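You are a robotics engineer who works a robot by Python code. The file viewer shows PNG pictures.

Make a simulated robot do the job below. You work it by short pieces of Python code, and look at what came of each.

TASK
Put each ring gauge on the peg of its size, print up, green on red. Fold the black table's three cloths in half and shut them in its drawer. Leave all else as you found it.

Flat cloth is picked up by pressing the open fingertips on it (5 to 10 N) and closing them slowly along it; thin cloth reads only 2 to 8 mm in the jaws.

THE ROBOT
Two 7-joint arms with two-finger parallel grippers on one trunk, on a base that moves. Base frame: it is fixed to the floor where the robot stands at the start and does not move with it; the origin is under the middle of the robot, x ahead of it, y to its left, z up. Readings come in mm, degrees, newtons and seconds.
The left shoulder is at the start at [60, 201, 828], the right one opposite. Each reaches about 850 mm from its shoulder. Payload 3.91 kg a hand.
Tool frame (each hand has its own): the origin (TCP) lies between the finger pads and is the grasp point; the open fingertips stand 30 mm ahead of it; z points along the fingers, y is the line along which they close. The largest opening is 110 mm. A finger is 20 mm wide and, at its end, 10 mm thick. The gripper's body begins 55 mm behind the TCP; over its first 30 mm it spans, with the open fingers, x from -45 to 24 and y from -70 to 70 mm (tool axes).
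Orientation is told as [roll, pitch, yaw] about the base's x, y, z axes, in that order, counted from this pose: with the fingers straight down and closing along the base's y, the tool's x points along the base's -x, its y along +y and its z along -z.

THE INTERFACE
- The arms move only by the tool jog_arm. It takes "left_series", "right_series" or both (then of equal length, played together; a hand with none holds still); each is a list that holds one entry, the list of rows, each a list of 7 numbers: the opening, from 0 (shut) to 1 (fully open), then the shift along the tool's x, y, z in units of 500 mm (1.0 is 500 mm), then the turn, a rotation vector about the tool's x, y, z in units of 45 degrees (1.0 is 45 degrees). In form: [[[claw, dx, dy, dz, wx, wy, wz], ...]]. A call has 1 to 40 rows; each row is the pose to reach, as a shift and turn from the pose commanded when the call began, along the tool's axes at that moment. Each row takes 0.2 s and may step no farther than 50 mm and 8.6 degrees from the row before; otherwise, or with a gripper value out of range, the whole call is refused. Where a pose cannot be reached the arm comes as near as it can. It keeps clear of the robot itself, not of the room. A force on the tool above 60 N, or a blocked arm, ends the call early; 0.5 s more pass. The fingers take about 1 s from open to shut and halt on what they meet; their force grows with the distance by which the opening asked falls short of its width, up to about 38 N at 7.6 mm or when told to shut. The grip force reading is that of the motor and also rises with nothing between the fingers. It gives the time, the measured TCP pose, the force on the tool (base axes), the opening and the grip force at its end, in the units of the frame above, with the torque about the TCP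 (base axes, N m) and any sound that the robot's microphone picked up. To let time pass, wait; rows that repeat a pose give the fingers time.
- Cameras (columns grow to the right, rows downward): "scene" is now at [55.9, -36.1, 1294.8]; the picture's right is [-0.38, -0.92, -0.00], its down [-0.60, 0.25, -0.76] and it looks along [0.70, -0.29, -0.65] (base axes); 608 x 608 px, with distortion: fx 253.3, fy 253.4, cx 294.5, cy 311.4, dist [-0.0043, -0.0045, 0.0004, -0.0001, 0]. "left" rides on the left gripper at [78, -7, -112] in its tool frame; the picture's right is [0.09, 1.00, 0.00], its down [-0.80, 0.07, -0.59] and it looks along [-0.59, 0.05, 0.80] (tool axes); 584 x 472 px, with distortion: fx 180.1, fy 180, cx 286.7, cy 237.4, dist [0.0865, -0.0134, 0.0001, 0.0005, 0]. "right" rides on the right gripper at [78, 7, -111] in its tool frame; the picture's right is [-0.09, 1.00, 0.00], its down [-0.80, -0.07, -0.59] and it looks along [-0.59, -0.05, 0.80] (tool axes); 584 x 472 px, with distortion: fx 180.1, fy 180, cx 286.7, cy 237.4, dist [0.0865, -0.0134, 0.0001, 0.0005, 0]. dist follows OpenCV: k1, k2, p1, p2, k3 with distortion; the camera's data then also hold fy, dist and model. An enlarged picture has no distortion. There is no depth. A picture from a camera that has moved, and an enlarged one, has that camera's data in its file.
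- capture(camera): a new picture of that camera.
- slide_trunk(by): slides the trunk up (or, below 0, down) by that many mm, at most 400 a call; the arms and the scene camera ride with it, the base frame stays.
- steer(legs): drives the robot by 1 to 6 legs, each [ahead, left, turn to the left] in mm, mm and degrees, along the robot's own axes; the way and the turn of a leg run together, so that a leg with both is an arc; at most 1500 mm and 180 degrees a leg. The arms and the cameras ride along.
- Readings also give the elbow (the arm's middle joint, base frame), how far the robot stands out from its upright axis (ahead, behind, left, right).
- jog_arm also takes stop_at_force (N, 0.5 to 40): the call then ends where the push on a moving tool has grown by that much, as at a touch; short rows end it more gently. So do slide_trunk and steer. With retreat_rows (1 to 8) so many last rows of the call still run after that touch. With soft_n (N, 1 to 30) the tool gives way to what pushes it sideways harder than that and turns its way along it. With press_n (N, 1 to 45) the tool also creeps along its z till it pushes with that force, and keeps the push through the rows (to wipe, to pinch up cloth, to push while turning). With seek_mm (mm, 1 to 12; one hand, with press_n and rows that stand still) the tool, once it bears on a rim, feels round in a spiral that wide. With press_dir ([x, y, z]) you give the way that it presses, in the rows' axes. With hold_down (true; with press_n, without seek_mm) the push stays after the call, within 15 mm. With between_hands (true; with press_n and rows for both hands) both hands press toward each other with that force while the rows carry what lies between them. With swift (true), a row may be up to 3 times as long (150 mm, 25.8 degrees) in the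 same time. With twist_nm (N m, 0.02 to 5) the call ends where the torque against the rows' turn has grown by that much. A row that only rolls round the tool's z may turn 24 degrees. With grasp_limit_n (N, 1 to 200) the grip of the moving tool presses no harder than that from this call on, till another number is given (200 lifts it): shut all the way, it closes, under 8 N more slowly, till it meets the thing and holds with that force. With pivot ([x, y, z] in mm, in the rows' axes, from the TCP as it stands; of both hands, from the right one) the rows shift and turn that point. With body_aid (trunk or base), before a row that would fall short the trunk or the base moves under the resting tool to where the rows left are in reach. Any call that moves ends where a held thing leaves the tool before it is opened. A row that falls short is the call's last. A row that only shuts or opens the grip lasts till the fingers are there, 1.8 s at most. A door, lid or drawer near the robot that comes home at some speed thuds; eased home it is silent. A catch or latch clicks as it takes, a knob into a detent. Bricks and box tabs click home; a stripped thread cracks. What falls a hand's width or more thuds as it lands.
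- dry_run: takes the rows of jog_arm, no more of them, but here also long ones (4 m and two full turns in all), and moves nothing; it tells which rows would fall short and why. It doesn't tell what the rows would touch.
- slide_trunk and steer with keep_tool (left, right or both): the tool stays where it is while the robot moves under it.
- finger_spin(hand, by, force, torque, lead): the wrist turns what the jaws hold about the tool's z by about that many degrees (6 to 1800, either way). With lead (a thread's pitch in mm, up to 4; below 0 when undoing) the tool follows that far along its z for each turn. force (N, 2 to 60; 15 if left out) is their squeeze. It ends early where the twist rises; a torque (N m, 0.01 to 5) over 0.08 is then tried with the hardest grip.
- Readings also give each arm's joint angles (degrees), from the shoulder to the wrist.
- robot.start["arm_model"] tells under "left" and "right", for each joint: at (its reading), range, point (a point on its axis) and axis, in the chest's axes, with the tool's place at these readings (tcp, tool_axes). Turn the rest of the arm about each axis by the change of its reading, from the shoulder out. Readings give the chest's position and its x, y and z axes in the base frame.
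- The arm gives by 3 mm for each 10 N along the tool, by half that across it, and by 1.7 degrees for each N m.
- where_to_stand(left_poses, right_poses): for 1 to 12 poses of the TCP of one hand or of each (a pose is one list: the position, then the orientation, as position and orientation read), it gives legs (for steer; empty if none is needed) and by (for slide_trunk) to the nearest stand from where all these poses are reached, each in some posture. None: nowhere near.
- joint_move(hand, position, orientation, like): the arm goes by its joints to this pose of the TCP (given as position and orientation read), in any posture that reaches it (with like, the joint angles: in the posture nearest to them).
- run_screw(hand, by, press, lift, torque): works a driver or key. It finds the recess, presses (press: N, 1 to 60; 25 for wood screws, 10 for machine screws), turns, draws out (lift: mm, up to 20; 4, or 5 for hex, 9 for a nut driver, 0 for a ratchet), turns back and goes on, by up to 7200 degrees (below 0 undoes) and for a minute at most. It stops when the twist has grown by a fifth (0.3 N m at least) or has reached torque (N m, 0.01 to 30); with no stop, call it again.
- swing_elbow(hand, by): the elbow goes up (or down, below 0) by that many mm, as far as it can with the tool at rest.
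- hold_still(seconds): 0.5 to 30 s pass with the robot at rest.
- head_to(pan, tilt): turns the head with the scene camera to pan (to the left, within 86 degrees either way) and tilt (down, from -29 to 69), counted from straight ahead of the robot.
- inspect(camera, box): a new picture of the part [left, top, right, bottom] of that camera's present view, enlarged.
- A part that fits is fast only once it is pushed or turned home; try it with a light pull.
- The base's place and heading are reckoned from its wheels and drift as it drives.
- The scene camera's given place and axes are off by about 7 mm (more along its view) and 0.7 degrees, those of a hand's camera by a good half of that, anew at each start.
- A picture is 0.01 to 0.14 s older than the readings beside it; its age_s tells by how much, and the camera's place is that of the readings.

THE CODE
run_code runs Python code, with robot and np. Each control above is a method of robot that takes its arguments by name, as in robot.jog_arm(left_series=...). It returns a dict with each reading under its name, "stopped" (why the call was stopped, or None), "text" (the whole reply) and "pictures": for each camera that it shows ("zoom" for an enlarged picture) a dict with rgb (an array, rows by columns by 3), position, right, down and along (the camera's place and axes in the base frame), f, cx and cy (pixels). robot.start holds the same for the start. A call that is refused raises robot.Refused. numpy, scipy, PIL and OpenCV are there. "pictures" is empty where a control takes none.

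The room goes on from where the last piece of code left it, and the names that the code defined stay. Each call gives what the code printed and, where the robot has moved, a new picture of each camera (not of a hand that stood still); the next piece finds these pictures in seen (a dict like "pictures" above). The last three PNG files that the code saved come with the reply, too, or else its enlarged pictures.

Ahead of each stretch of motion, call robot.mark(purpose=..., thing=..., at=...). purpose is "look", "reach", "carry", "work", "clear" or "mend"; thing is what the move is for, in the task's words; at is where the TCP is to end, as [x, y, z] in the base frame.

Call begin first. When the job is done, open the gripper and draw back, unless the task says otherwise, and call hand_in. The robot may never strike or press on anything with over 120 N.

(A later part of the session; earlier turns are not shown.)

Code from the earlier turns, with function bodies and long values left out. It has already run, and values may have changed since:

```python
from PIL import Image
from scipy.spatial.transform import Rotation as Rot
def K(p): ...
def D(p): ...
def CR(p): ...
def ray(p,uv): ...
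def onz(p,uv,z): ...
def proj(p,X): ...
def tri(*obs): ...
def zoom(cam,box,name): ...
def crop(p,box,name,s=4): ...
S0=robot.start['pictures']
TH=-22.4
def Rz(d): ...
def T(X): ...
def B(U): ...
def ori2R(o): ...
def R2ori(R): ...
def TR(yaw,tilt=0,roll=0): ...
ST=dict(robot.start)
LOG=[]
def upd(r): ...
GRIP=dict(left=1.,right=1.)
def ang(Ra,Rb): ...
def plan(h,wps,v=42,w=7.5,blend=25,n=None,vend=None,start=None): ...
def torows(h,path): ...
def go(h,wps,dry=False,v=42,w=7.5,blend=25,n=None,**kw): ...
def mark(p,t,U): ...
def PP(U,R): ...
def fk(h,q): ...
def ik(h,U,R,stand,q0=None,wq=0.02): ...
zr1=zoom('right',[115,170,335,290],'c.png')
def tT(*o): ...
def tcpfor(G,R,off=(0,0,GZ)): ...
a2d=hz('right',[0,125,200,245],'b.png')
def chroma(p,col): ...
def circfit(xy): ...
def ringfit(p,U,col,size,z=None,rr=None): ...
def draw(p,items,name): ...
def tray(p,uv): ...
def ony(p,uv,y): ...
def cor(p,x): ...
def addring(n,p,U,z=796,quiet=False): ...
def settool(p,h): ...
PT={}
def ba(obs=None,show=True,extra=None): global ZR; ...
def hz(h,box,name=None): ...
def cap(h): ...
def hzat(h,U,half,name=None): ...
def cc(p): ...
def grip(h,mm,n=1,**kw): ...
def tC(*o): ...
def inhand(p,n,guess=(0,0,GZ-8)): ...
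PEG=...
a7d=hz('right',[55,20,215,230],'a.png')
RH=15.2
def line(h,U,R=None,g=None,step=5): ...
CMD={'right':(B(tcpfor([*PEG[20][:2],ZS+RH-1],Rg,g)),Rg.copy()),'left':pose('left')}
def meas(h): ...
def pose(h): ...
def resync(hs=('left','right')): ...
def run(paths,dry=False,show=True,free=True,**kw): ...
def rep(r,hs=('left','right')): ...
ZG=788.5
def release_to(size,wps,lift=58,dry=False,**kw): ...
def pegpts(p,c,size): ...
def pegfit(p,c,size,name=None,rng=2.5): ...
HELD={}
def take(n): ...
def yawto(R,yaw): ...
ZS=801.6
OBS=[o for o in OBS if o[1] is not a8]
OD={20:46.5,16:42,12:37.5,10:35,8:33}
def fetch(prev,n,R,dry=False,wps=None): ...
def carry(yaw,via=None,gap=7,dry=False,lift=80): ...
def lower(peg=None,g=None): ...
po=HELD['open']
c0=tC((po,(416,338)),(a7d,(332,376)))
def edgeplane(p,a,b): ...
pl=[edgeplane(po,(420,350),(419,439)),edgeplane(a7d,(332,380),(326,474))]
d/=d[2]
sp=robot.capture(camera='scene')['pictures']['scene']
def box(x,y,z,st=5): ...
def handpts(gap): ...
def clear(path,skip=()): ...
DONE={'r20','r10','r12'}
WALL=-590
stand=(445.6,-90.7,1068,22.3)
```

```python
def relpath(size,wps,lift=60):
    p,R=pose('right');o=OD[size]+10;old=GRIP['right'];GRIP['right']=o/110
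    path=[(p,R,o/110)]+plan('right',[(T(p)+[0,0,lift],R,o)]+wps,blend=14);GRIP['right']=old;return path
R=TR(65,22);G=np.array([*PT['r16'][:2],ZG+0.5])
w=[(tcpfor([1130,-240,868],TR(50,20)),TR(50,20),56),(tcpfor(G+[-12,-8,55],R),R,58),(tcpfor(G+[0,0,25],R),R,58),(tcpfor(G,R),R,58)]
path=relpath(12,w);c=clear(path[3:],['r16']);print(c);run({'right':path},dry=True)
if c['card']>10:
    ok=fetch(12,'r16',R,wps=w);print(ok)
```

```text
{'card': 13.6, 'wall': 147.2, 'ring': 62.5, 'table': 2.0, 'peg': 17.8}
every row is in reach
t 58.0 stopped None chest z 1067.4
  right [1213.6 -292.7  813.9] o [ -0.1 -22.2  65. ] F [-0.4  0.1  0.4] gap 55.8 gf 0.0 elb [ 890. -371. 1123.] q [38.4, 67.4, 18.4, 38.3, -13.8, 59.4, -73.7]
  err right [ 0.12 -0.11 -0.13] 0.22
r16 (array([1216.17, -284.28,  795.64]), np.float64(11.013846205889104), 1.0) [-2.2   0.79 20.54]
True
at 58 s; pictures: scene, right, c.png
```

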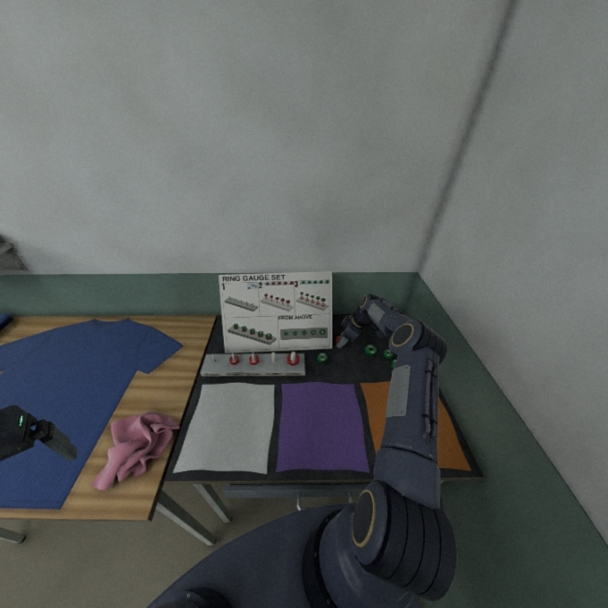

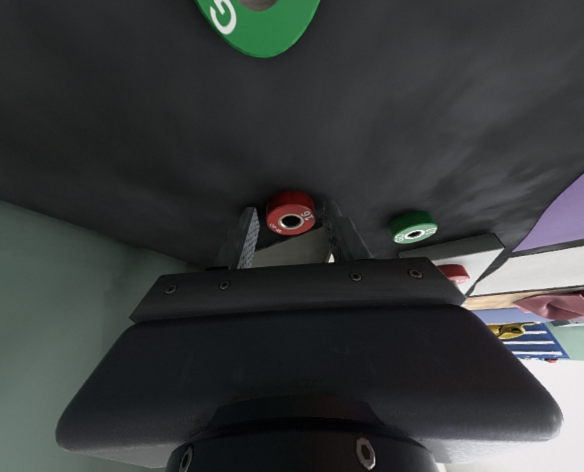

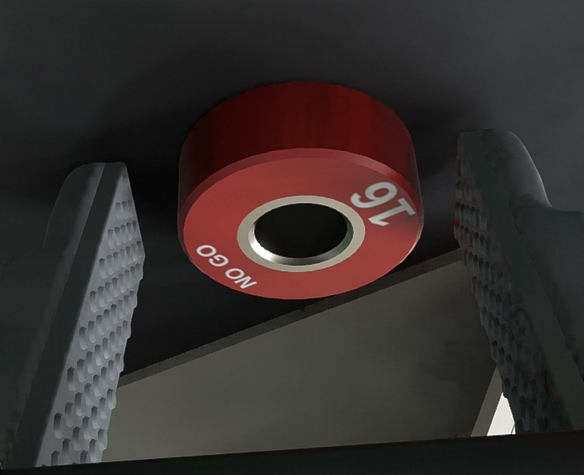

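```python
take('r16')
p,R1=pose('right');U=T(p)
via=[(U+[-3,-2,25],R1,None),(U+[-25,-8,62],R1,None),(tcpfor([1125,-235,876],yawto(R1,48)),yawto(R1,48),None)]
Rp=yawto(HELD['R'],20);path=plan('right',via+[(tcpfor(PEG[16]+[0,0,32],Rp,HELD['g']),Rp,None)],blend=18)
c=clear([(a,b,42/110) for a,b,_ in path],['r16']);print(c)
if c['card']>10 and carry(20,via=via): print(lower())
```

```text
took r16 gap 41.8 gf 23.2 (array([1216.57, -284.63,  795.64]), np.float64(11.05430590781769), 1.0) [-1.15  0.03 20.78]
{'card': 20.5, 'wall': 145.7, 'ring': 71.2, 'table': 21.8, 'peg': 20.2}
t 62.2 stopped None chest z 1067.4
  right [1091.5  -22.8  885. ] o [  0.1 -21.9  20.2] F [-0.1 -0.3 -1. ] gap 41.8 gf 22.2 elb [ 819. -166. 1287.] q [-14.3, 51.7, -18.3, 83.4, -16.1, 26.0, 16.8]
  err right [-0.67 -0.02 -0.67] 0.27
in hand (array([-1.01,  0.01, 20.73]), array([-0.92,  0.02, 20.59]), np.float64(11.011728933528596), 1.0) ring-peg [-0.99 -0.07 21.71]
t 65.2 stopped stopped in row 11 (right hand): the force on the tool changed by as much as was asked; the commanded pose now lies on the row's line, as far along as the tool got chest z 1067.4
  right [1092.2  -23.5  836.3] o [  0.1 -22.   20.2] F [ 0.4  0.4 -0.1] gap 41.8 gf 21.8 elb [ 837. -154. 1260.] q [-12.4, 57.4, -18.6, 83.0, -16.1, 20.4, 17.3]
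  > stopped in row 11 (right hand): the force on the tool changed by as much as was asked; the commanded pose now lies on the row's line, as far along as the tool got
  err right [-0.18 -0.8   1.16] 0.25
ring top at [1100.2   -20.52  817.39] wanted 816.8000000000001
True
at 65 s; pictures: scene, right, a.png, b.png
```

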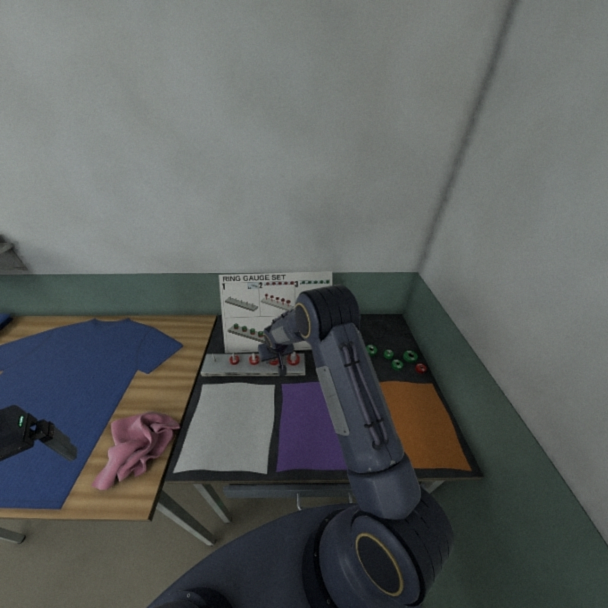

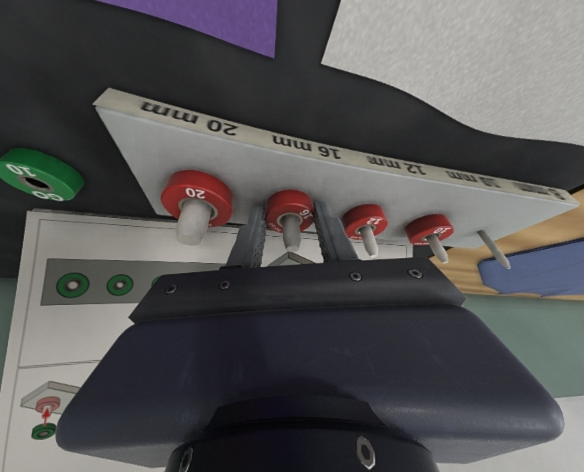

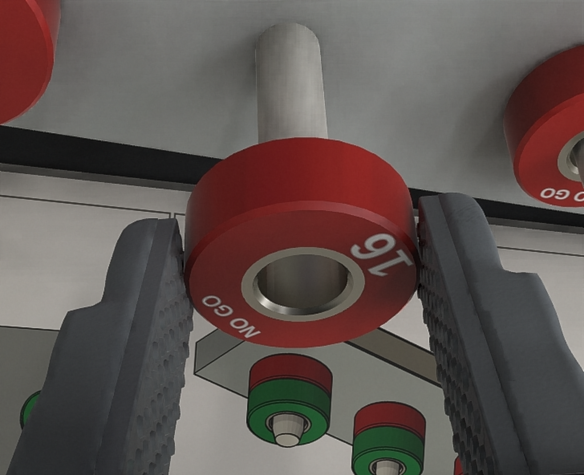

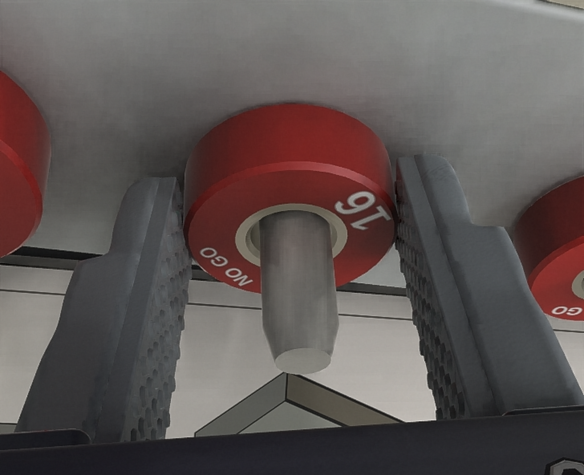

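```python
DONE.add('r16');ZS=802.1
R8=TR(-86,22);G=np.array([*PT['r8'][:2],ZG+0.5])
w=[(tcpfor([1085,-450,872],TR(-80,22)),TR(-80,22),44),(tcpfor(G+[0,25,62],R8),R8,42),(tcpfor(G+[0,0,30],R8),R8,42)]
path=relpath(16,w);c=clear(path[3:]);print(c,len(path));run({'right':path},dry=True)
if c['wall']>12 and c['card']>15:
    mark('reach','red 8 mm ring gauge',tcpfor(G,R8))
    r=run({'right':path})
    p=hzat('right',PT['r8'],55,'a.png');print(ringfit(cc(p),PT['r8'],'r',8),PT['r8']);c1=p
    p=hzat('right',PT['g20'],55,'b.png');print(ringfit(cc(p),PT['g20'],'g',20),PT['g20']);c2=p
    p=hzat('right',PT['g12'],70);print(ringfit(cc(p),PT['g12'],'g',12),PT['g12']);c3=p
```

```text
{'card': 86.5, 'wall': 17.4, 'ring': 17.3, 'table': 32.0, 'peg': 20.1} 21
every row is in reach
t 70.8 stopped None chest z 1067.4
  right [1080.1 -546.2  843.6] o [ -0.1 -21.8 -86.2] F [ 0.2 -0.6 -0.2] gap 42.7 gf 0.0 elb [ 880. -300. 1211.] q [20.6, 56.1, -49.7, 67.0, 9.0, 42.2, 60.3]
  err right [-2.68  0.3  -0.43] 0.32
(array([1084.71, -556.97,  795.64]), np.float64(7.016323606392764), 0.9777777777777777, array([298.95, 237.91])) [1083.44 -556.63  795.64]
(array([1140.52, -537.97,  795.64]), np.float64(12.899927810688315), 1.0, array([305.  , 236.01])) [1139.65 -537.68  795.64]
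(array([1100.12, -475.07,  795.64]), np.float64(8.928407433909355), 1.0, array([302.51, 233.16])) [1098.82 -474.38  795.64]
at 71 s; pictures: scene, right, a.png, b.png
```

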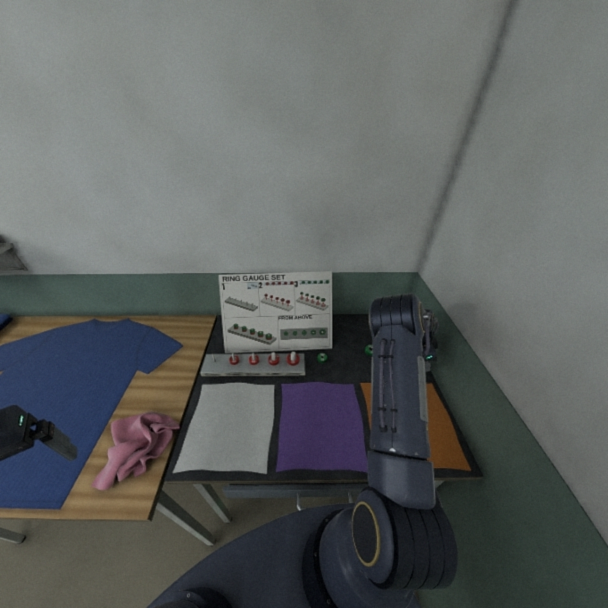

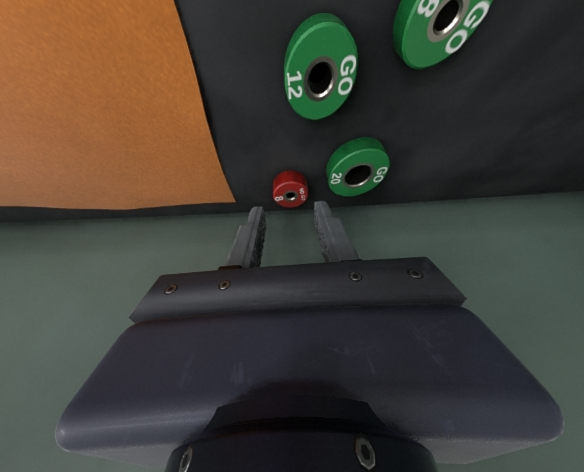

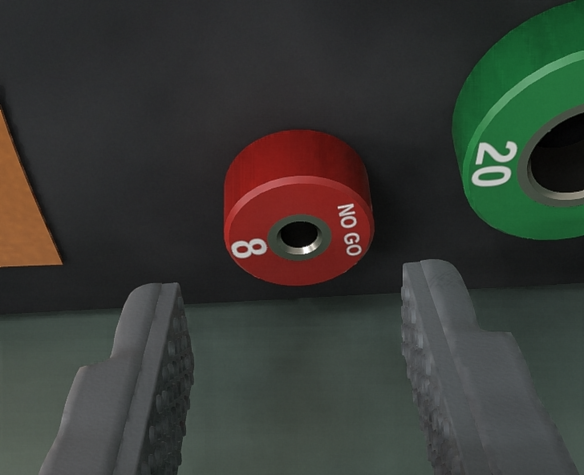

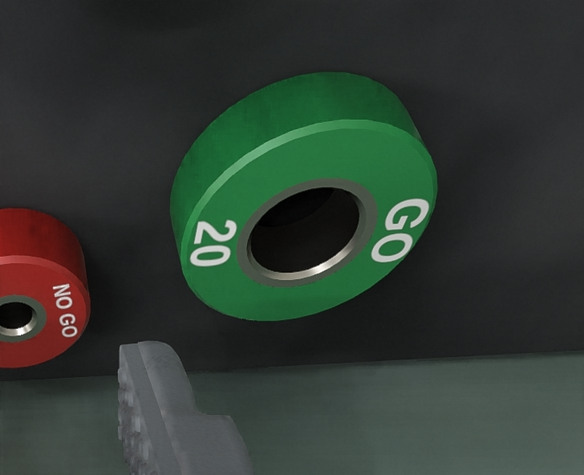

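```python
cap('right');print(T(meas('right')[0]),T(path[-1][0]),T(CMD['right'][0]))
for n,p in(('r8',c1),('g20',c2),('g12',c3)): PT[n]=ringfit(cc(p),PT[n],n[0],int(n[1:]))[0]
p=hzat('right',PT['g8'],70);f=ringfit(cc(p),PT['g8'],'g',8);print(f,PT['g8'])
CMD['right']=(0.5*(meas('right')[0]+CMD['right'][0]),CMD['right'][1]) if np.linalg.norm(meas('right')[0]-path[-1][0])<1.5 else (meas('right')[0],CMD['right'][1])
G=np.array([*PT['r8'][:2],ZG+0.5])+[-0.5,0,0]
r=go('right',[(tcpfor(G+[0,0,15],R8),R8,None),(tcpfor(G,R8),R8,None)],v=14,blend=5)
p=hzat('right',PT['r8'],55,'c.png');f=ringfit(cc(p),PT['r8'],'r',8);g=p['R'].T@(B(f[0])-p['tcp']);print(f,g)
if abs(g[1])<3 and not r['stopped']: take('r8')
```

```text
[1082.   -547.33  843.78] [1082.73 -546.54  844.03] [1081.79 -546.43  843.88]
(array([1150.85, -457.77,  795.64]), np.float64(6.9744622249017345), 0.7222222222222222, array([292.42,  65.84])) [1150.24 -457.06  795.64]
t 72.1 stopped None chest z 1067.4
  right [1081.3 -545.9  814.5] o [ -0.2 -21.8 -86.2] F [ 0.2 -0.5 -0.1] gap 42.7 gf 0.0 elb [ 888. -302. 1192.] q [22.3, 59.4, -48.6, 65.8, 9.8, 40.1, 61.0]
  err right [-2.17  0.95  0.47] 0.39
(array([1084.77, -556.62,  795.64]), np.float64(7.002124003348207), 1.0, array([294.96, 236.37])) [-1.85  0.72 21.19]
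took r8 gap 31.7 gf 21.8 (array([1084.71, -556.79,  795.64]), np.float64(7.049555467682204), 0.9888888888888889) [-1.91 -0.09 21.25]
at 73 s; pictures: scene, right, c.png
```

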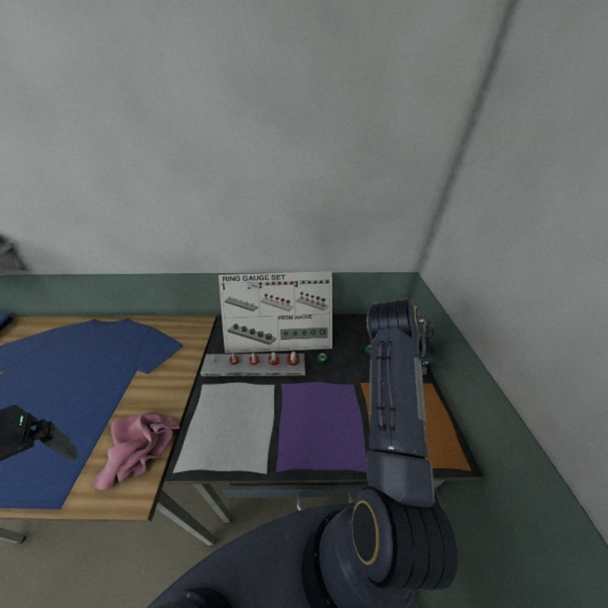

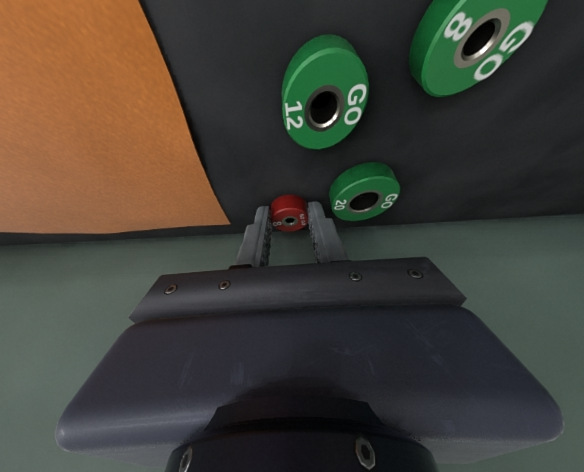

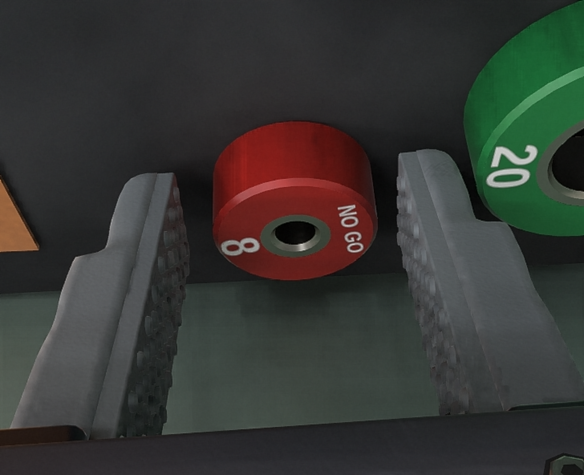

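```python
def run(paths,dry=False,show=True,free=True,**kw):
    n=max(len(p) for p in paths.values())
    a={h+'_series':[torows(h,p+[p[-1]]*(n-len(p)))] for h,p in paths.items()}
    if dry:
        r=robot.dry_run(**a);print(r['text']);return r
    r=upd(robot.jog_arm(**a,**kw));LOG.append(r)
    for h,p in paths.items():
        cap(h);GRIP[h]=p[-1][2];pm,Rm=meas(h);q,Rq=p[-1][:2]
        if r['stopped'] or 'press_n' in kw or 'soft_n' in kw: CMD[h]=(pm,Rm)
        elif free and np.linalg.norm(pm-q)<3: CMD[h]=(q+0.5*(pm-q),Rq@Rot.from_rotvec(0.35*Rot.from_matrix(Rq.T@Rm).as_rotvec()).as_matrix())
        else: CMD[h]=(q,Rq)
    if show:
        rep(r,list(paths))
        for h,p in paths.items(): print('  err',h,T(meas(h)[0]-p[-1][0]),round(ang(meas(h)[1],p[-1][1]),2))
    return r
p,R1=pose('right');U=T(p)
via=[(U+[0,3,35],R1,None),(U+[-5,90,80],yawto(R1,-80),None),(np.array([1070,-150,905.]),yawto(R1,-10),None)]
Rp=yawto(HELD['R'],28);path=plan('right',via+[(tcpfor(PEG[8]+[0,0,42],Rp,HELD['g']),Rp,None)],blend=18)
c=clear([(a,b,33/110) for a,b,_ in path],['r8']);print(c);carry(28,via=via,dry=True)
if c['wall']>12 and c['card']>15 and carry(28,via=via): print(lower())
```

```text
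{'card': 70.4, 'wall': 19.8, 'ring': 11.4, 'table': 22.1, 'peg': 29.3}
every row is in reach
t 78.6 stopped None chest z 1067.4
  right [1087.   192.2  884.5] o [ -0. -22.  28.] F [-0.1  0.1 -0.2] gap 31.7 gf 22.4 elb [ 811.  -47. 1196.] q [-25.5, 75.4, -16.0, 45.0, -12.1, 46.4, 21.0]
  err right [-0.27  1.01 -1.27] 0.14
in hand (array([-1.8 , -0.  , 21.21]), array([-0.79,  0.05, 19.56]), np.float64(7.088405790856867), 1.0) ring-peg [-0.41  0.98 20.93]
t 81.2 stopped None chest z 1067.4
  right [1087.   191.3  836.7] o [ -0.  -22.1  28. ] F [-0.9 -0.2  1.4] gap 31.7 gf 21.9 elb [ 818.  -39. 1169.] q [-24.0, 80.0, -16.2, 44.6, -12.2, 42.0, 21.7]
  err right [-0.4   0.09  0.95] 0.15
ring top at [1095.5   195.79  817.75] wanted 817.3000000000001
True
at 81 s; pictures: scene, right, a.png, b.png
```

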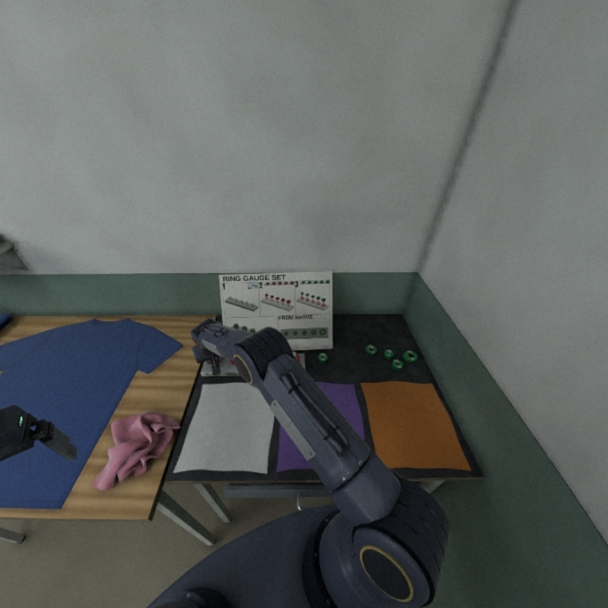

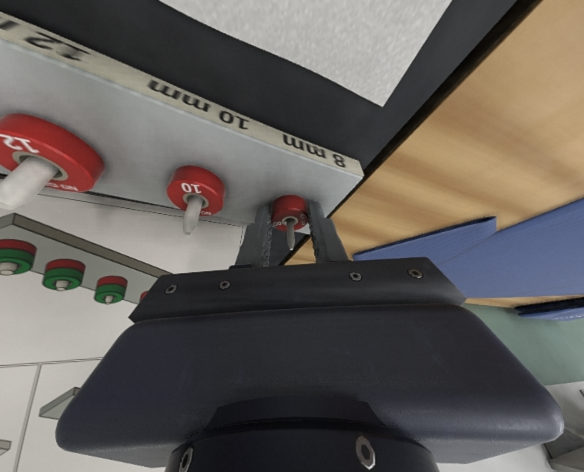

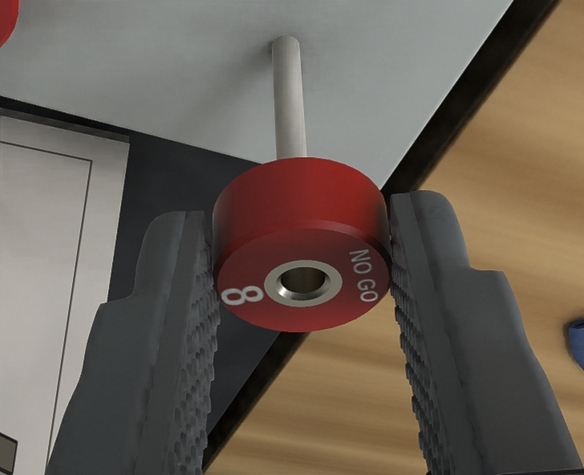

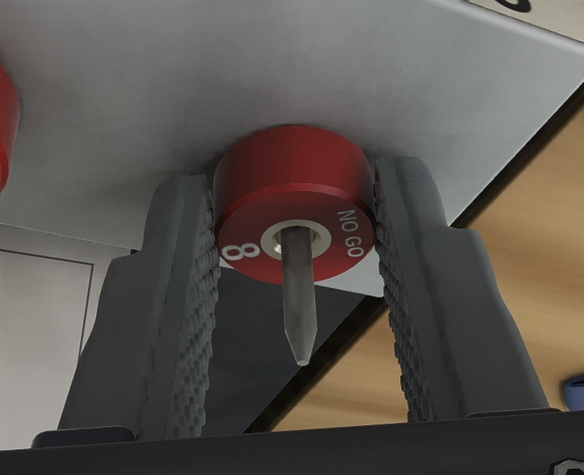

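```python
DONE.add('r8')
def cycle(prev,n,R,yaw,wps=None,via=None,o=None):
    G=np.array([*PT[n][:2],ZG]);o=o or OD[int(n[1:])]+17
    w=wps or [(tcpfor(G+[0,0,76],R),R,o),(tcpfor(G,R),R,o)]
    path=relpath(prev,w,60 if HELD['n'][0]=='r' else 46);c=clear(path[3:],[n]);print(n,c)
    if min(c['card'],c['wall'])<10 or c['ring']<3 or c['peg']<6: return False
    if not fetch(prev,n,R,wps=w): return False
    take(n)
    if not carry(yaw,via=via() if via else None): return False
    ok=lower()
    if ok: DONE.add(n)
    return ok
print(cycle(8,'g10',TR(10,20),22))
```

```text
g10 {'card': 35.6, 'wall': 295.9, 'ring': 129.5, 'table': 1.8, 'peg': 14.9}
t 85.9 stopped None chest z 1067.4
  right [1118.2 -201.7  814. ] o [ -0.2 -20.    9.8] F [0.  0.  0.4] gap 51.7 gf 0.1 elb [ 860. -251. 1254.] q [7.5, 51.4, -17.4, 86.1, -11.5, 17.7, 3.9]
  err right [-0.43  0.48  0.14] 0.32
g10 (array([1127.32, -200.47,  795.64]), np.float64(8.086321851797655), 0.9555555555555556) [-2.33 -0.27 20.41]
took g10 gap 33.5 gf 22.2 (array([1127.62, -200.29,  795.64]), np.float64(8.09187544944039), 0.9555555555555556) [-2.51  0.   19.98]
t 90.9 stopped None chest z 1067.4
  right [1087.7  119.5  885.1] o [ -0.3 -19.8  22. ] F [-0.   0.1 -0.5] gap 33.5 gf 21.7 elb [ 812.  -78. 1235.] q [-24.0, 67.0, -18.7, 59.7, -11.6, 41.4, 23.3]
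  err right [-1.22 -1.22  0.28] 0.16
in hand (array([-2.51, -0.04, 19.98]), array([-1.53,  0.02, 18.4 ]), np.float64(8.097615388404666), 0.9555555555555556) ring-peg [-1.18 -1.28 22.5 ]
t 92.7 stopped None chest z 1067.5
  right [1088.1  120.   851.3] o [ -0.3 -19.8  21.9] F [0.6 0.3 1.4] gap 33.5 gf 22.2 elb [ 819.  -71. 1217.] q [-23.0, 70.5, -18.8, 59.4, -11.6, 38.1, 23.8]
  err right [-0.76 -0.78  1.37] 0.22
ring top at [1096.63  123.29  833.39] wanted 832.5
True
at 93 s; pictures: scene, right, c.png, a.png, b.png
```

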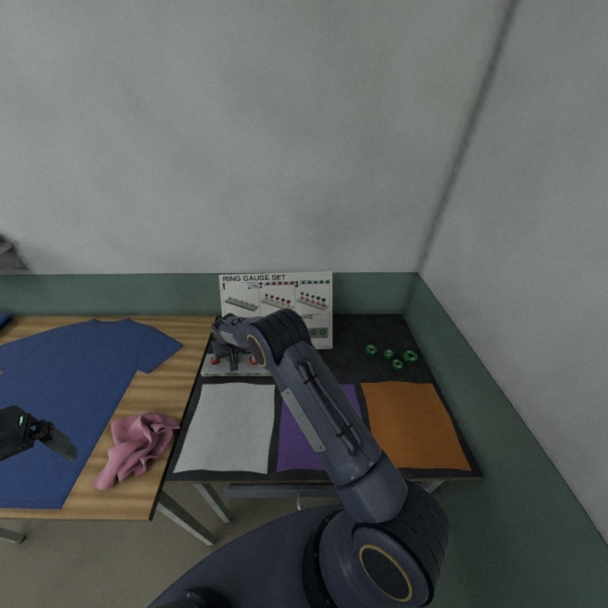

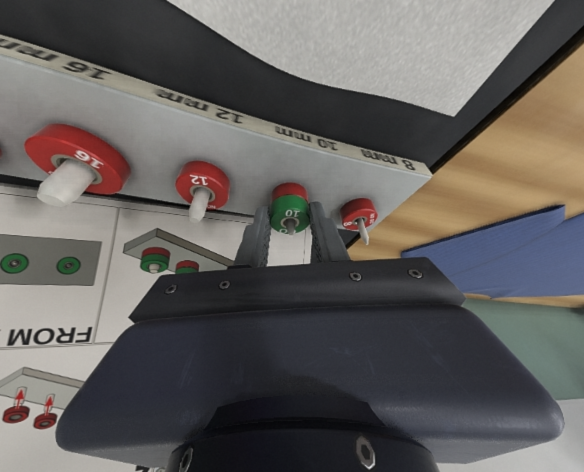

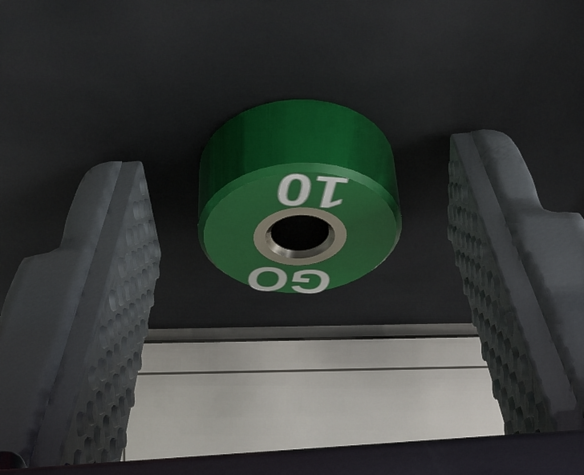

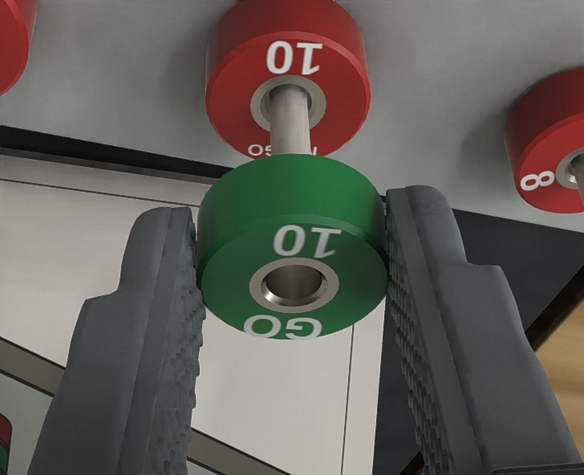

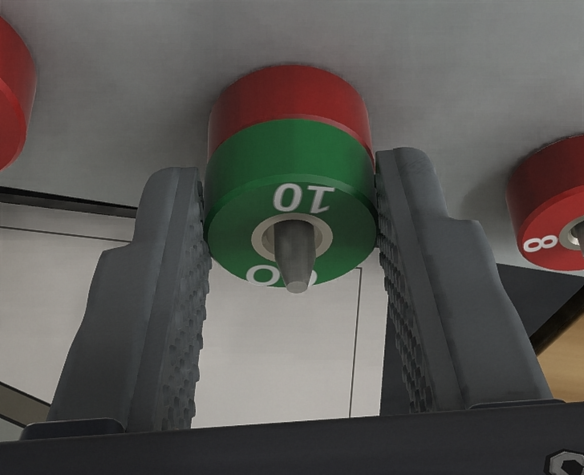

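```python
RH=15.5
_lower=lower
def lower():
    CMD['right']=(0.5*(meas('right')[0]+CMD['right'][0]),CMD['right'][1]);return _lower()
ok=cycle(10,'g12',TR(0,18),20)
print(ok)
if ok:
    Image.open('b.png').save('d.png')
    print(cycle(12,'g16',TR(0,20),18))
```

```text
g12 {'card': 75.8, 'wall': 34.9, 'ring': 16.2, 'table': 2.1, 'peg': 18.0}
t 97.9 stopped None chest z 1067.4
  right [1093.5 -474.6  813.5] o [  0.3 -18.    0.3] F [ 0.1 -0.1  0.2] gap 53.5 gf 0.1 elb [ 824. -413. 1237.] q [45.1, 44.5, -5.2, 78.0, -1.4, 26.6, -27.7]
  err right [ 1.68  0.44 -0.68] 0.46
g12 (array([1098.69, -473.88,  795.64]), np.float64(9.060049862845172), 1.0) [ 0.54  0.63 18.61]
took g12 gap 36.7 gf 22.3 (array([1098.4 , -474.46,  795.64]), np.float64(9.08207192752685), 1.0) [ 0.47  0.02 18.62]
t 103.7 stopped None chest z 1067.4
  right [1094.7   49.9  884.1] o [  0.5 -18.1  19.8] F [-0.1 -0.  -0.5] gap 36.7 gf 21.5 elb [ 823. -121. 1258.] q [-18.6, 60.1, -17.6, 69.2, -12.4, 37.8, 19.6]
  err right [ 0.7  -0.46 -0.88] 0.15
in hand (array([ 0.49,  0.02, 18.62]), array([ 1.5 ,  0.08, 16.95]), np.float64(9.118264974102592), 1.0) ring-peg [ 0.66 -0.42 21.61]
t 105.6 stopped None chest z 1067.4
  right [1094.4   50.4  851.3] o [  0.4 -18.2  19.8] F [1.  0.4 2.3] gap 36.7 gf 22.3 elb [ 832. -113. 1240.] q [-17.6, 63.6, -17.8, 69.1, -12.4, 34.1, 20.1]
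  err right [0.3  0.04 0.84] 0.12
ring top at [1099.34   52.33  833.45] wanted 833.1
True
g16 {'card': 64.0, 'wall': 116.3, 'ring': 7.9, 'table': 1.8, 'peg': 17.8}
t 110.6 stopped None chest z 1067.4
  right [1159.6 -393.6  814.9] o [  0.1 -20.2  -0.2] F [ 0.1 -0.1  0.3] gap 58.7 gf 0.0 elb [ 860. -359. 1220.] q [32.2, 50.8, -9.8, 70.5, -4.7, 27.3, -13.7]
  err right [0.27 0.18 1.08] 0.27
g16 (array([1168.3 , -393.38,  795.64]), np.float64(11.01004626616926), 1.0) [-1.47  0.19 21.12]
took g16 gap 41.6 gf 22.3 (array([1168.27, -393.29,  795.64]), np.float64(11.014853755087003), 1.0) [-1.66  0.01 20.99]
t 115.3 stopped None chest z 1067.4
  right [1091.   -22.6  885.2] o [ -0.1 -19.8  18.1] F [-0.   0.1 -0.9] gap 41.6 gf 22.5 elb [ 818. -158. 1285.] q [-15.5, 52.6, -20.1, 81.6, -13.5, 29.3, 17.1]
  err right [-1.23 -0.19 -1.07] 0.31
in hand (array([-1.65, -0.01, 20.98]), array([-1.14,  0.02, 20.16]), np.float64(11.06931849708058), 1.0) ring-peg [-1.28 -0.29 21.4 ]
t 117.0 stopped None chest z 1067.4
  right [1092.4  -21.8  852.6] o [ -0.1 -19.9  18.1] F [-0.1  0.2  1.4] gap 41.6 gf 22.7 elb [ 830. -150. 1267.] q [-14.1, 56.5, -20.0, 81.1, -13.3, 25.7, 17.4]
  err right [0.18 0.52 0.88] 0.24
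ring top at [1100.64  -19.18  833.46] wanted 833.1
True
at 117 s; pictures: scene, right, c.png, a.png, b.png
```

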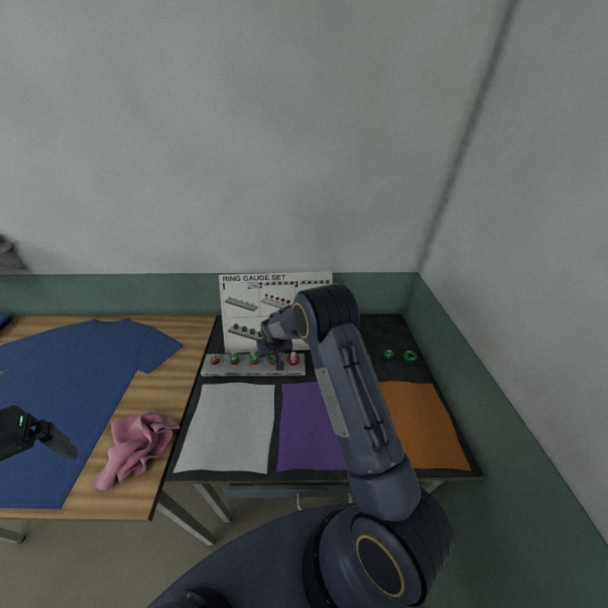

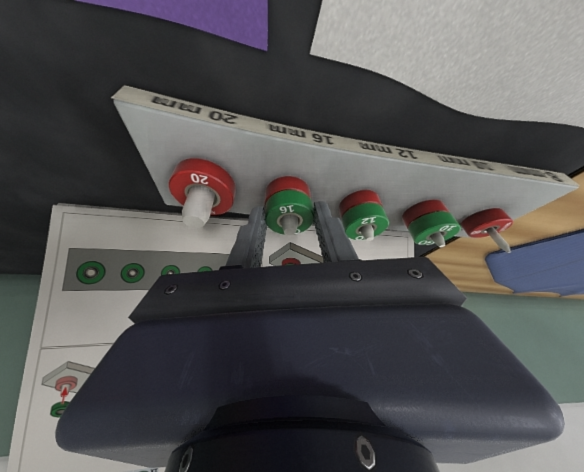

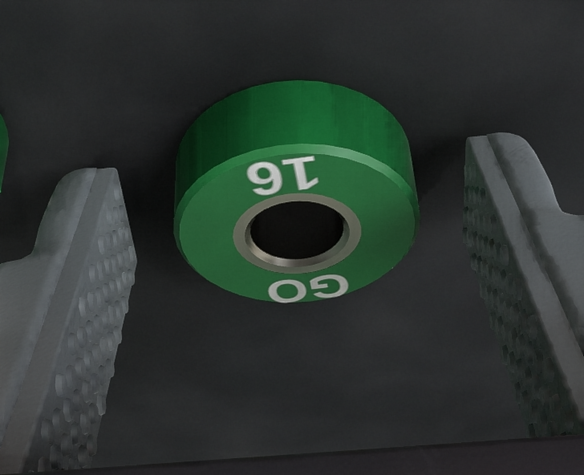

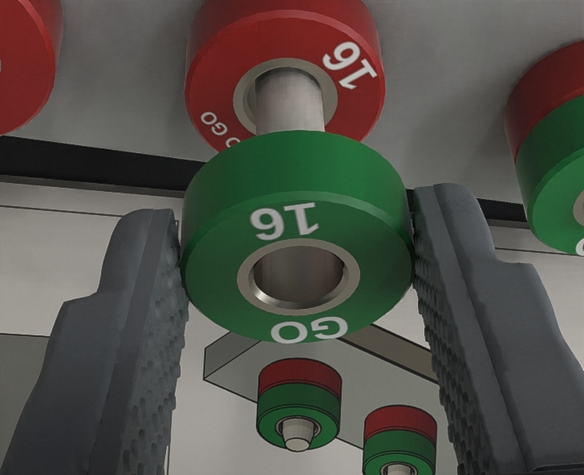

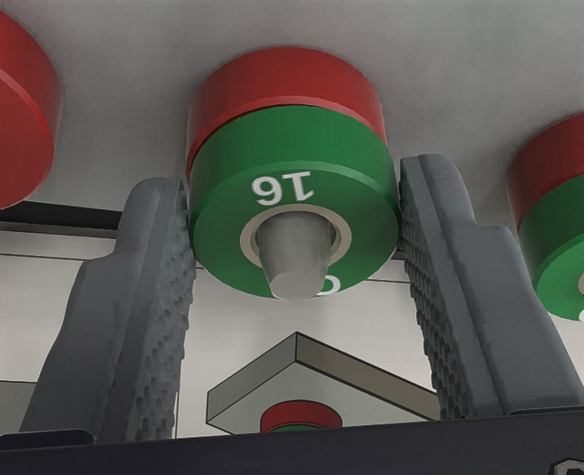

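```python
PT['g8']=np.array([1150.3,-457.1,795.64]);PT['g20']=np.array([1140.2,-537.9,795.64])
ok=cycle(16,'g8',TR(0,20),28);print(ok)
if ok:
    R=TR(-78,22);G=np.array([*PT['g20'][:2],ZG+0.5])
    w=[(tcpfor([1090,-150,872],TR(-20,20)),TR(-20,20),56),(tcpfor([1125,-450,868],R),R,64),(tcpfor(G+[0,15,58],R),R,64),(tcpfor(G+[0,0,25],R),R,64),(tcpfor(G,R),R,64)]
    def via():
        p,R1=pose('right');U=T(p)
        return [(U+[0,3,35],R1,None),(U+[-15,80,75],yawto(R1,-72),None)]
    print(cycle(8,'g20',R,5,wps=w,via=via))
```

```text
g8 {'card': 81.9, 'wall': 52.9, 'ring': 18.2, 'table': 1.8, 'peg': 19.8}
t 121.7 stopped None chest z 1067.4
  right [1142.4 -456.4  814.6] o [  0.1 -19.9   0.1] F [ 0.1 -0.2  0.5] gap 51.7 gf 0.0 elb [ 845. -398. 1216.] q [41.3, 49.4, -5.8, 68.9, -2.7, 29.3, -23.0]
  err right [1.3  0.73 0.72] 0.18
g8 (array([1149.71, -456.56,  795.64]), np.float64(7.0405745333171135), 0.9222222222222223) [-0.44 -0.24 20.32]
took g8 gap 31.5 gf 22.5 (array([1149.78, -456.84,  795.64]), np.float64(7.035525773523262), 0.9222222222222223) [-0.79  0.01 20.01]
t 128.3 stopped None chest z 1067.4
  right [1089.3  191.6  884.1] o [  0.1 -20.2  27.9] F [ 0.2  0.1 -0.4] gap 31.3 gf 21.8 elb [ 817.  -47. 1187.] q [-24.3, 76.7, -14.6, 41.4, -12.1, 50.1, 20.1]
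  err right [ 0.1  -0.5  -1.53] 0.16
in hand (array([-0.69,  0.02, 19.97]), array([ 0.95,  0.11, 17.28]), np.float64(7.147111773836584), 0.9222222222222223) ring-peg [ 0.05 -0.54 20.99]
t 130.0 stopped None chest z 1067.4
  right [1089.4  191.8  851.9] o [ -0.  -20.1  27.9] F [ 0.3 -0.2  1.9] gap 31.3 gf 21.9 elb [ 820.  -43. 1169.] q [-23.4, 79.8, -14.8, 40.9, -12.2, 47.5, 20.5]
  err right [ 0.15 -0.37  0.76] 0.17
ring top at [1096.07  195.34  833.36] wanted 833.1
True
g20 {'card': 71.7, 'wall': 26.4, 'ring': 1000000000.0, 'table': 2.0, 'peg': 21.2}
t 136.2 stopped None chest z 1067.4
  right [1139.8 -528.7  815.7] o [  0.1 -22.  -77.8] F [ 0.2 -0.2 -0.1] gap 64.4 gf 0.1 elb [ 896. -307. 1168.] q [24.4, 63.2, -44.7, 53.5, 7.0, 45.0, 58.3]
  err right [ 1.66 -0.73  1.67] 0.23
g20 (array([1140.67, -537.79,  795.64]), np.float64(12.895078719463877), 1.0) [-0.88 -1.06 21.99]
took g20 gap 45.9 gf 18.5 (array([1141.4 , -537.85,  795.64]), np.float64(12.90796568588775), 1.0) [-0.61 -0.05 21.99]
t 141.4 stopped None chest z 1067.4
  right [1092.6  -90.4  886.2] o [ -0.1 -21.9   4.7] F [-0.3 -0.3 -1.5] gap 45.7 gf 22.6 elb [ 809. -172. 1300.] q [-15.6, 48.9, -26.8, 88.9, -14.4, 23.9, 27.2]
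  err right [-0.54  1.8  -1.12] 0.41
in hand (array([-0.63,  0.01, 22.  ]), array([-0.42,  0.02, 21.64]), np.float64(13.035177190064251), 1.0) ring-peg [-0.55  1.73 21.36]
t 143.1 stopped None chest z 1067.4
  right [1093.7  -92.   853.9] o [ -0.1 -22.    4.7] F [0.6 0.  1.1] gap 45.7 gf 22.8 elb [ 823. -164. 1282.] q [-13.9, 52.8, -26.7, 88.7, -14.1, 19.8, 27.5]
  err right [0.63 0.28 1.09] 0.42
ring top at [1102.49  -91.33  833.7 ] wanted 833.1
True
at 143 s; pictures: scene, right, c.png, a.png, b.png
```

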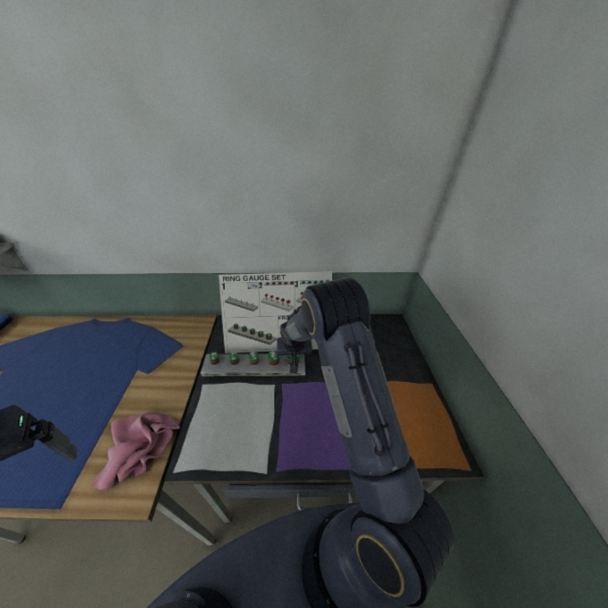

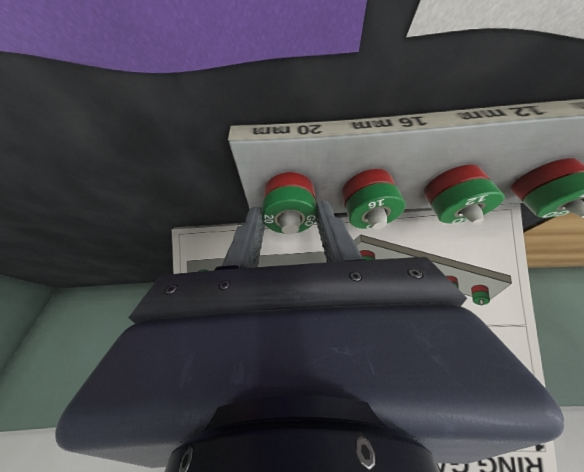

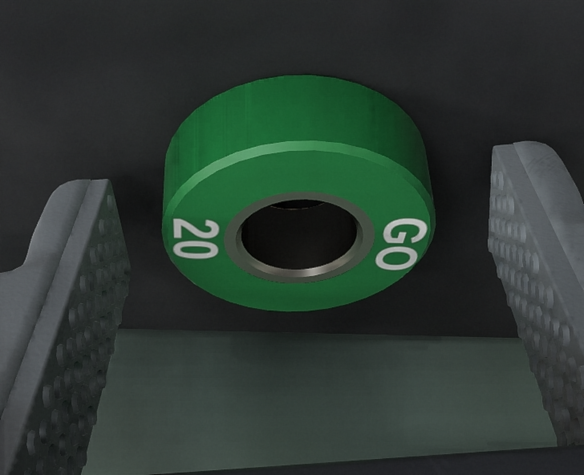

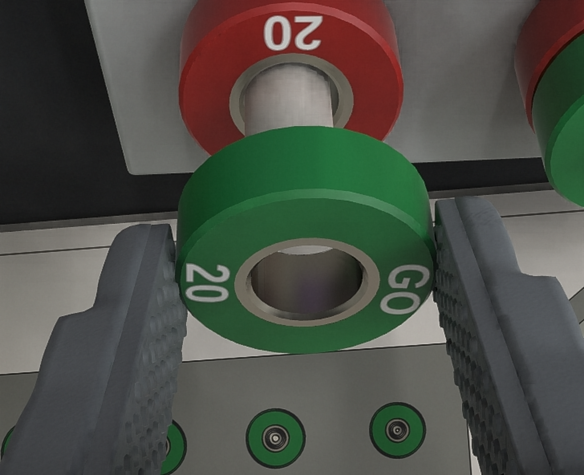

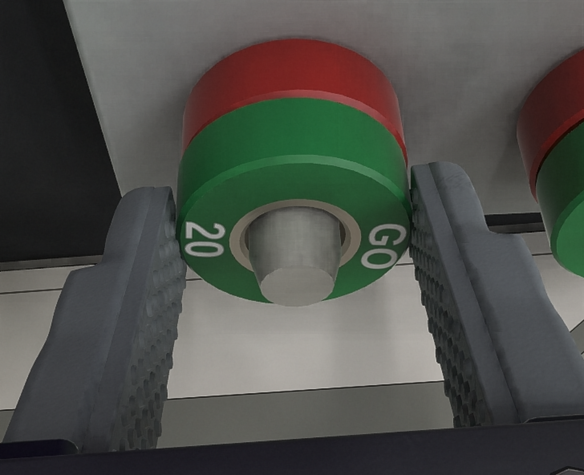

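```python
DONE.add('g20')
L=cap('left');c=np.array(ST['chest position']);print(c,ST['robot x, y, heading'],ST['trunk travel left (down, up)'])
for z in (300,500,700,800):
    print(z,[(onz(L,(x,0),z)-c)[:2].round() for x in (0,40,80,120,160,200,240)])
Ls=hz('left',[0,0,300,140],'a.png')
SC=cap('scene')
z1=zoom('scene',[160,340,330,510],'b.png');z2=zoom('scene',[330,340,500,510],'c.png')
```

```text
[ 379.  -253.5 1067.4] [378.9, -254.7, -0.1] [-512.0, 78.0]
300 [array([ 274., -626.]), array([ 241., -508.]), array([ 207., -391.]), array([ 173., -275.]), array([ 137., -158.]), array([102., -39.]), array([68., 81.])]
500 [array([ 269., -433.]), array([ 244., -340.]), array([ 217., -249.]), array([ 190., -157.]), array([162., -65.]), array([134.,  29.]), array([107., 123.])]
700 [array([ 265., -241.]), array([ 246., -173.]), array([ 226., -106.]), array([206., -39.]), array([186.,  28.]), array([166.,  96.]), array([146., 165.])]
800 [array([ 262., -145.]), array([247., -90.]), array([231., -35.]), array([215.,  20.]), array([198.,  75.]), array([182., 130.]), array([166., 187.])]
at 143 s; pictures: a.png, b.png, c.png
```

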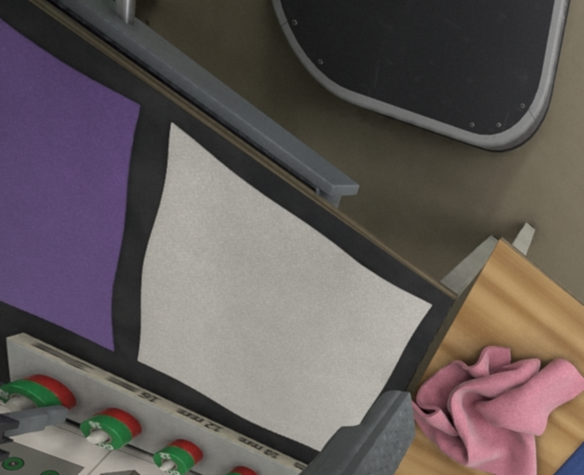

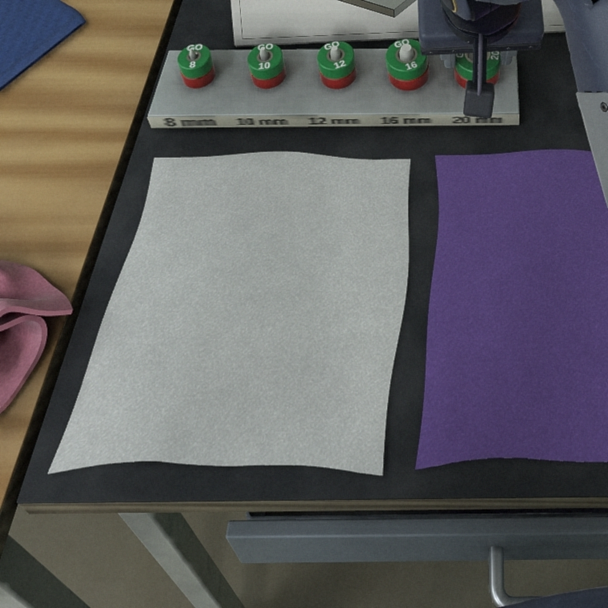

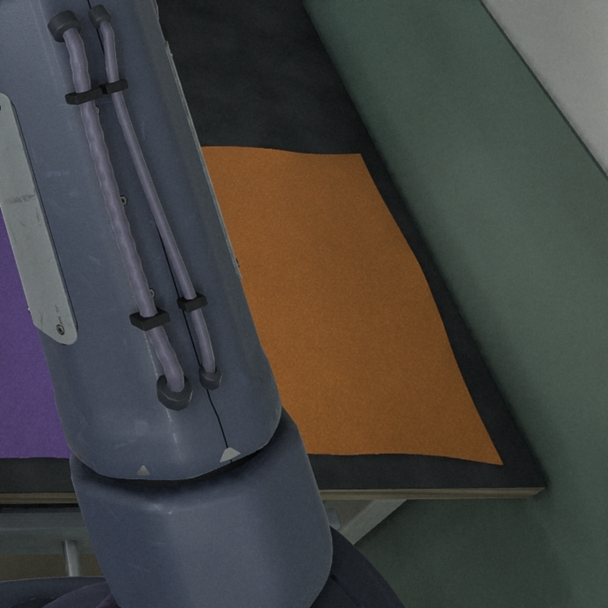

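```python
def RF(x,y,z):
    c=ST['robot x, y, heading'];return T(Rz(c[2])@np.array([x,y,0.])+[c[0],c[1],z])
cap('left');CMD['left']=meas('left')
p,R=pose('right');o=56.5;GRIP['right']=o/110
hd=ST['robot x, y, heading'][2]-TH
endR=RF(480,-130,930)
mark('clear','green 20 mm ring gauge',endR)
pr=[(p,R,o/110)]+plan('right',[(T(p)+[0,0,50],R,o),(endR,TR(hd+80,0),40)],blend=14)
pl=plan('left',[(RF(400,270,1010),TR(hd-90,0),45)],n=len(pr))
print(len(pr),clear(pr[3:]));run({'right':pr,'left':pl},dry=True)
r=run({'right':pr,'left':pl})
Lb=hz('left',[300,60,584,290],'a.png');Lc=hz('left',[0,60,284,290],'b.png')
z3=zoom('scene',[190,335,320,395],'c.png')
```

```text
17 {'card': 105.2, 'wall': 410.2, 'ring': 1000000000.0, 'table': 92.3, 'peg': 34.3}
every row is in reach
t 146.9 stopped None chest z 1067.4
  right [939.8 -31.2 929.3] o [  0.3   0.4 102.2] F [ 0.6 -0.3  0.2] gap 40.9 gf 0.1 elb [ 796. -231. 1325.] q [-8.1, 39.0, 5.4, 96.9, -29.5, 53.0, -47.6]
  left [ 717.   310.5 1009.9] o [  0.1   0.1 -67.6] F [ 0.1 -0.3  0.4] gap 46.6 gf 0.1 elb [ 460.  236. 1382.] q [-13.3, 13.7, -17.6, 109.3, -19.1, 57.7, -83.4]
  err right [-1.01 -2.01 -0.74] 0.52
  err left [ 1.98 -0.02 -0.09] 0.15
at 147 s; pictures: scene, right, left, a.png, b.png, c.png
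```

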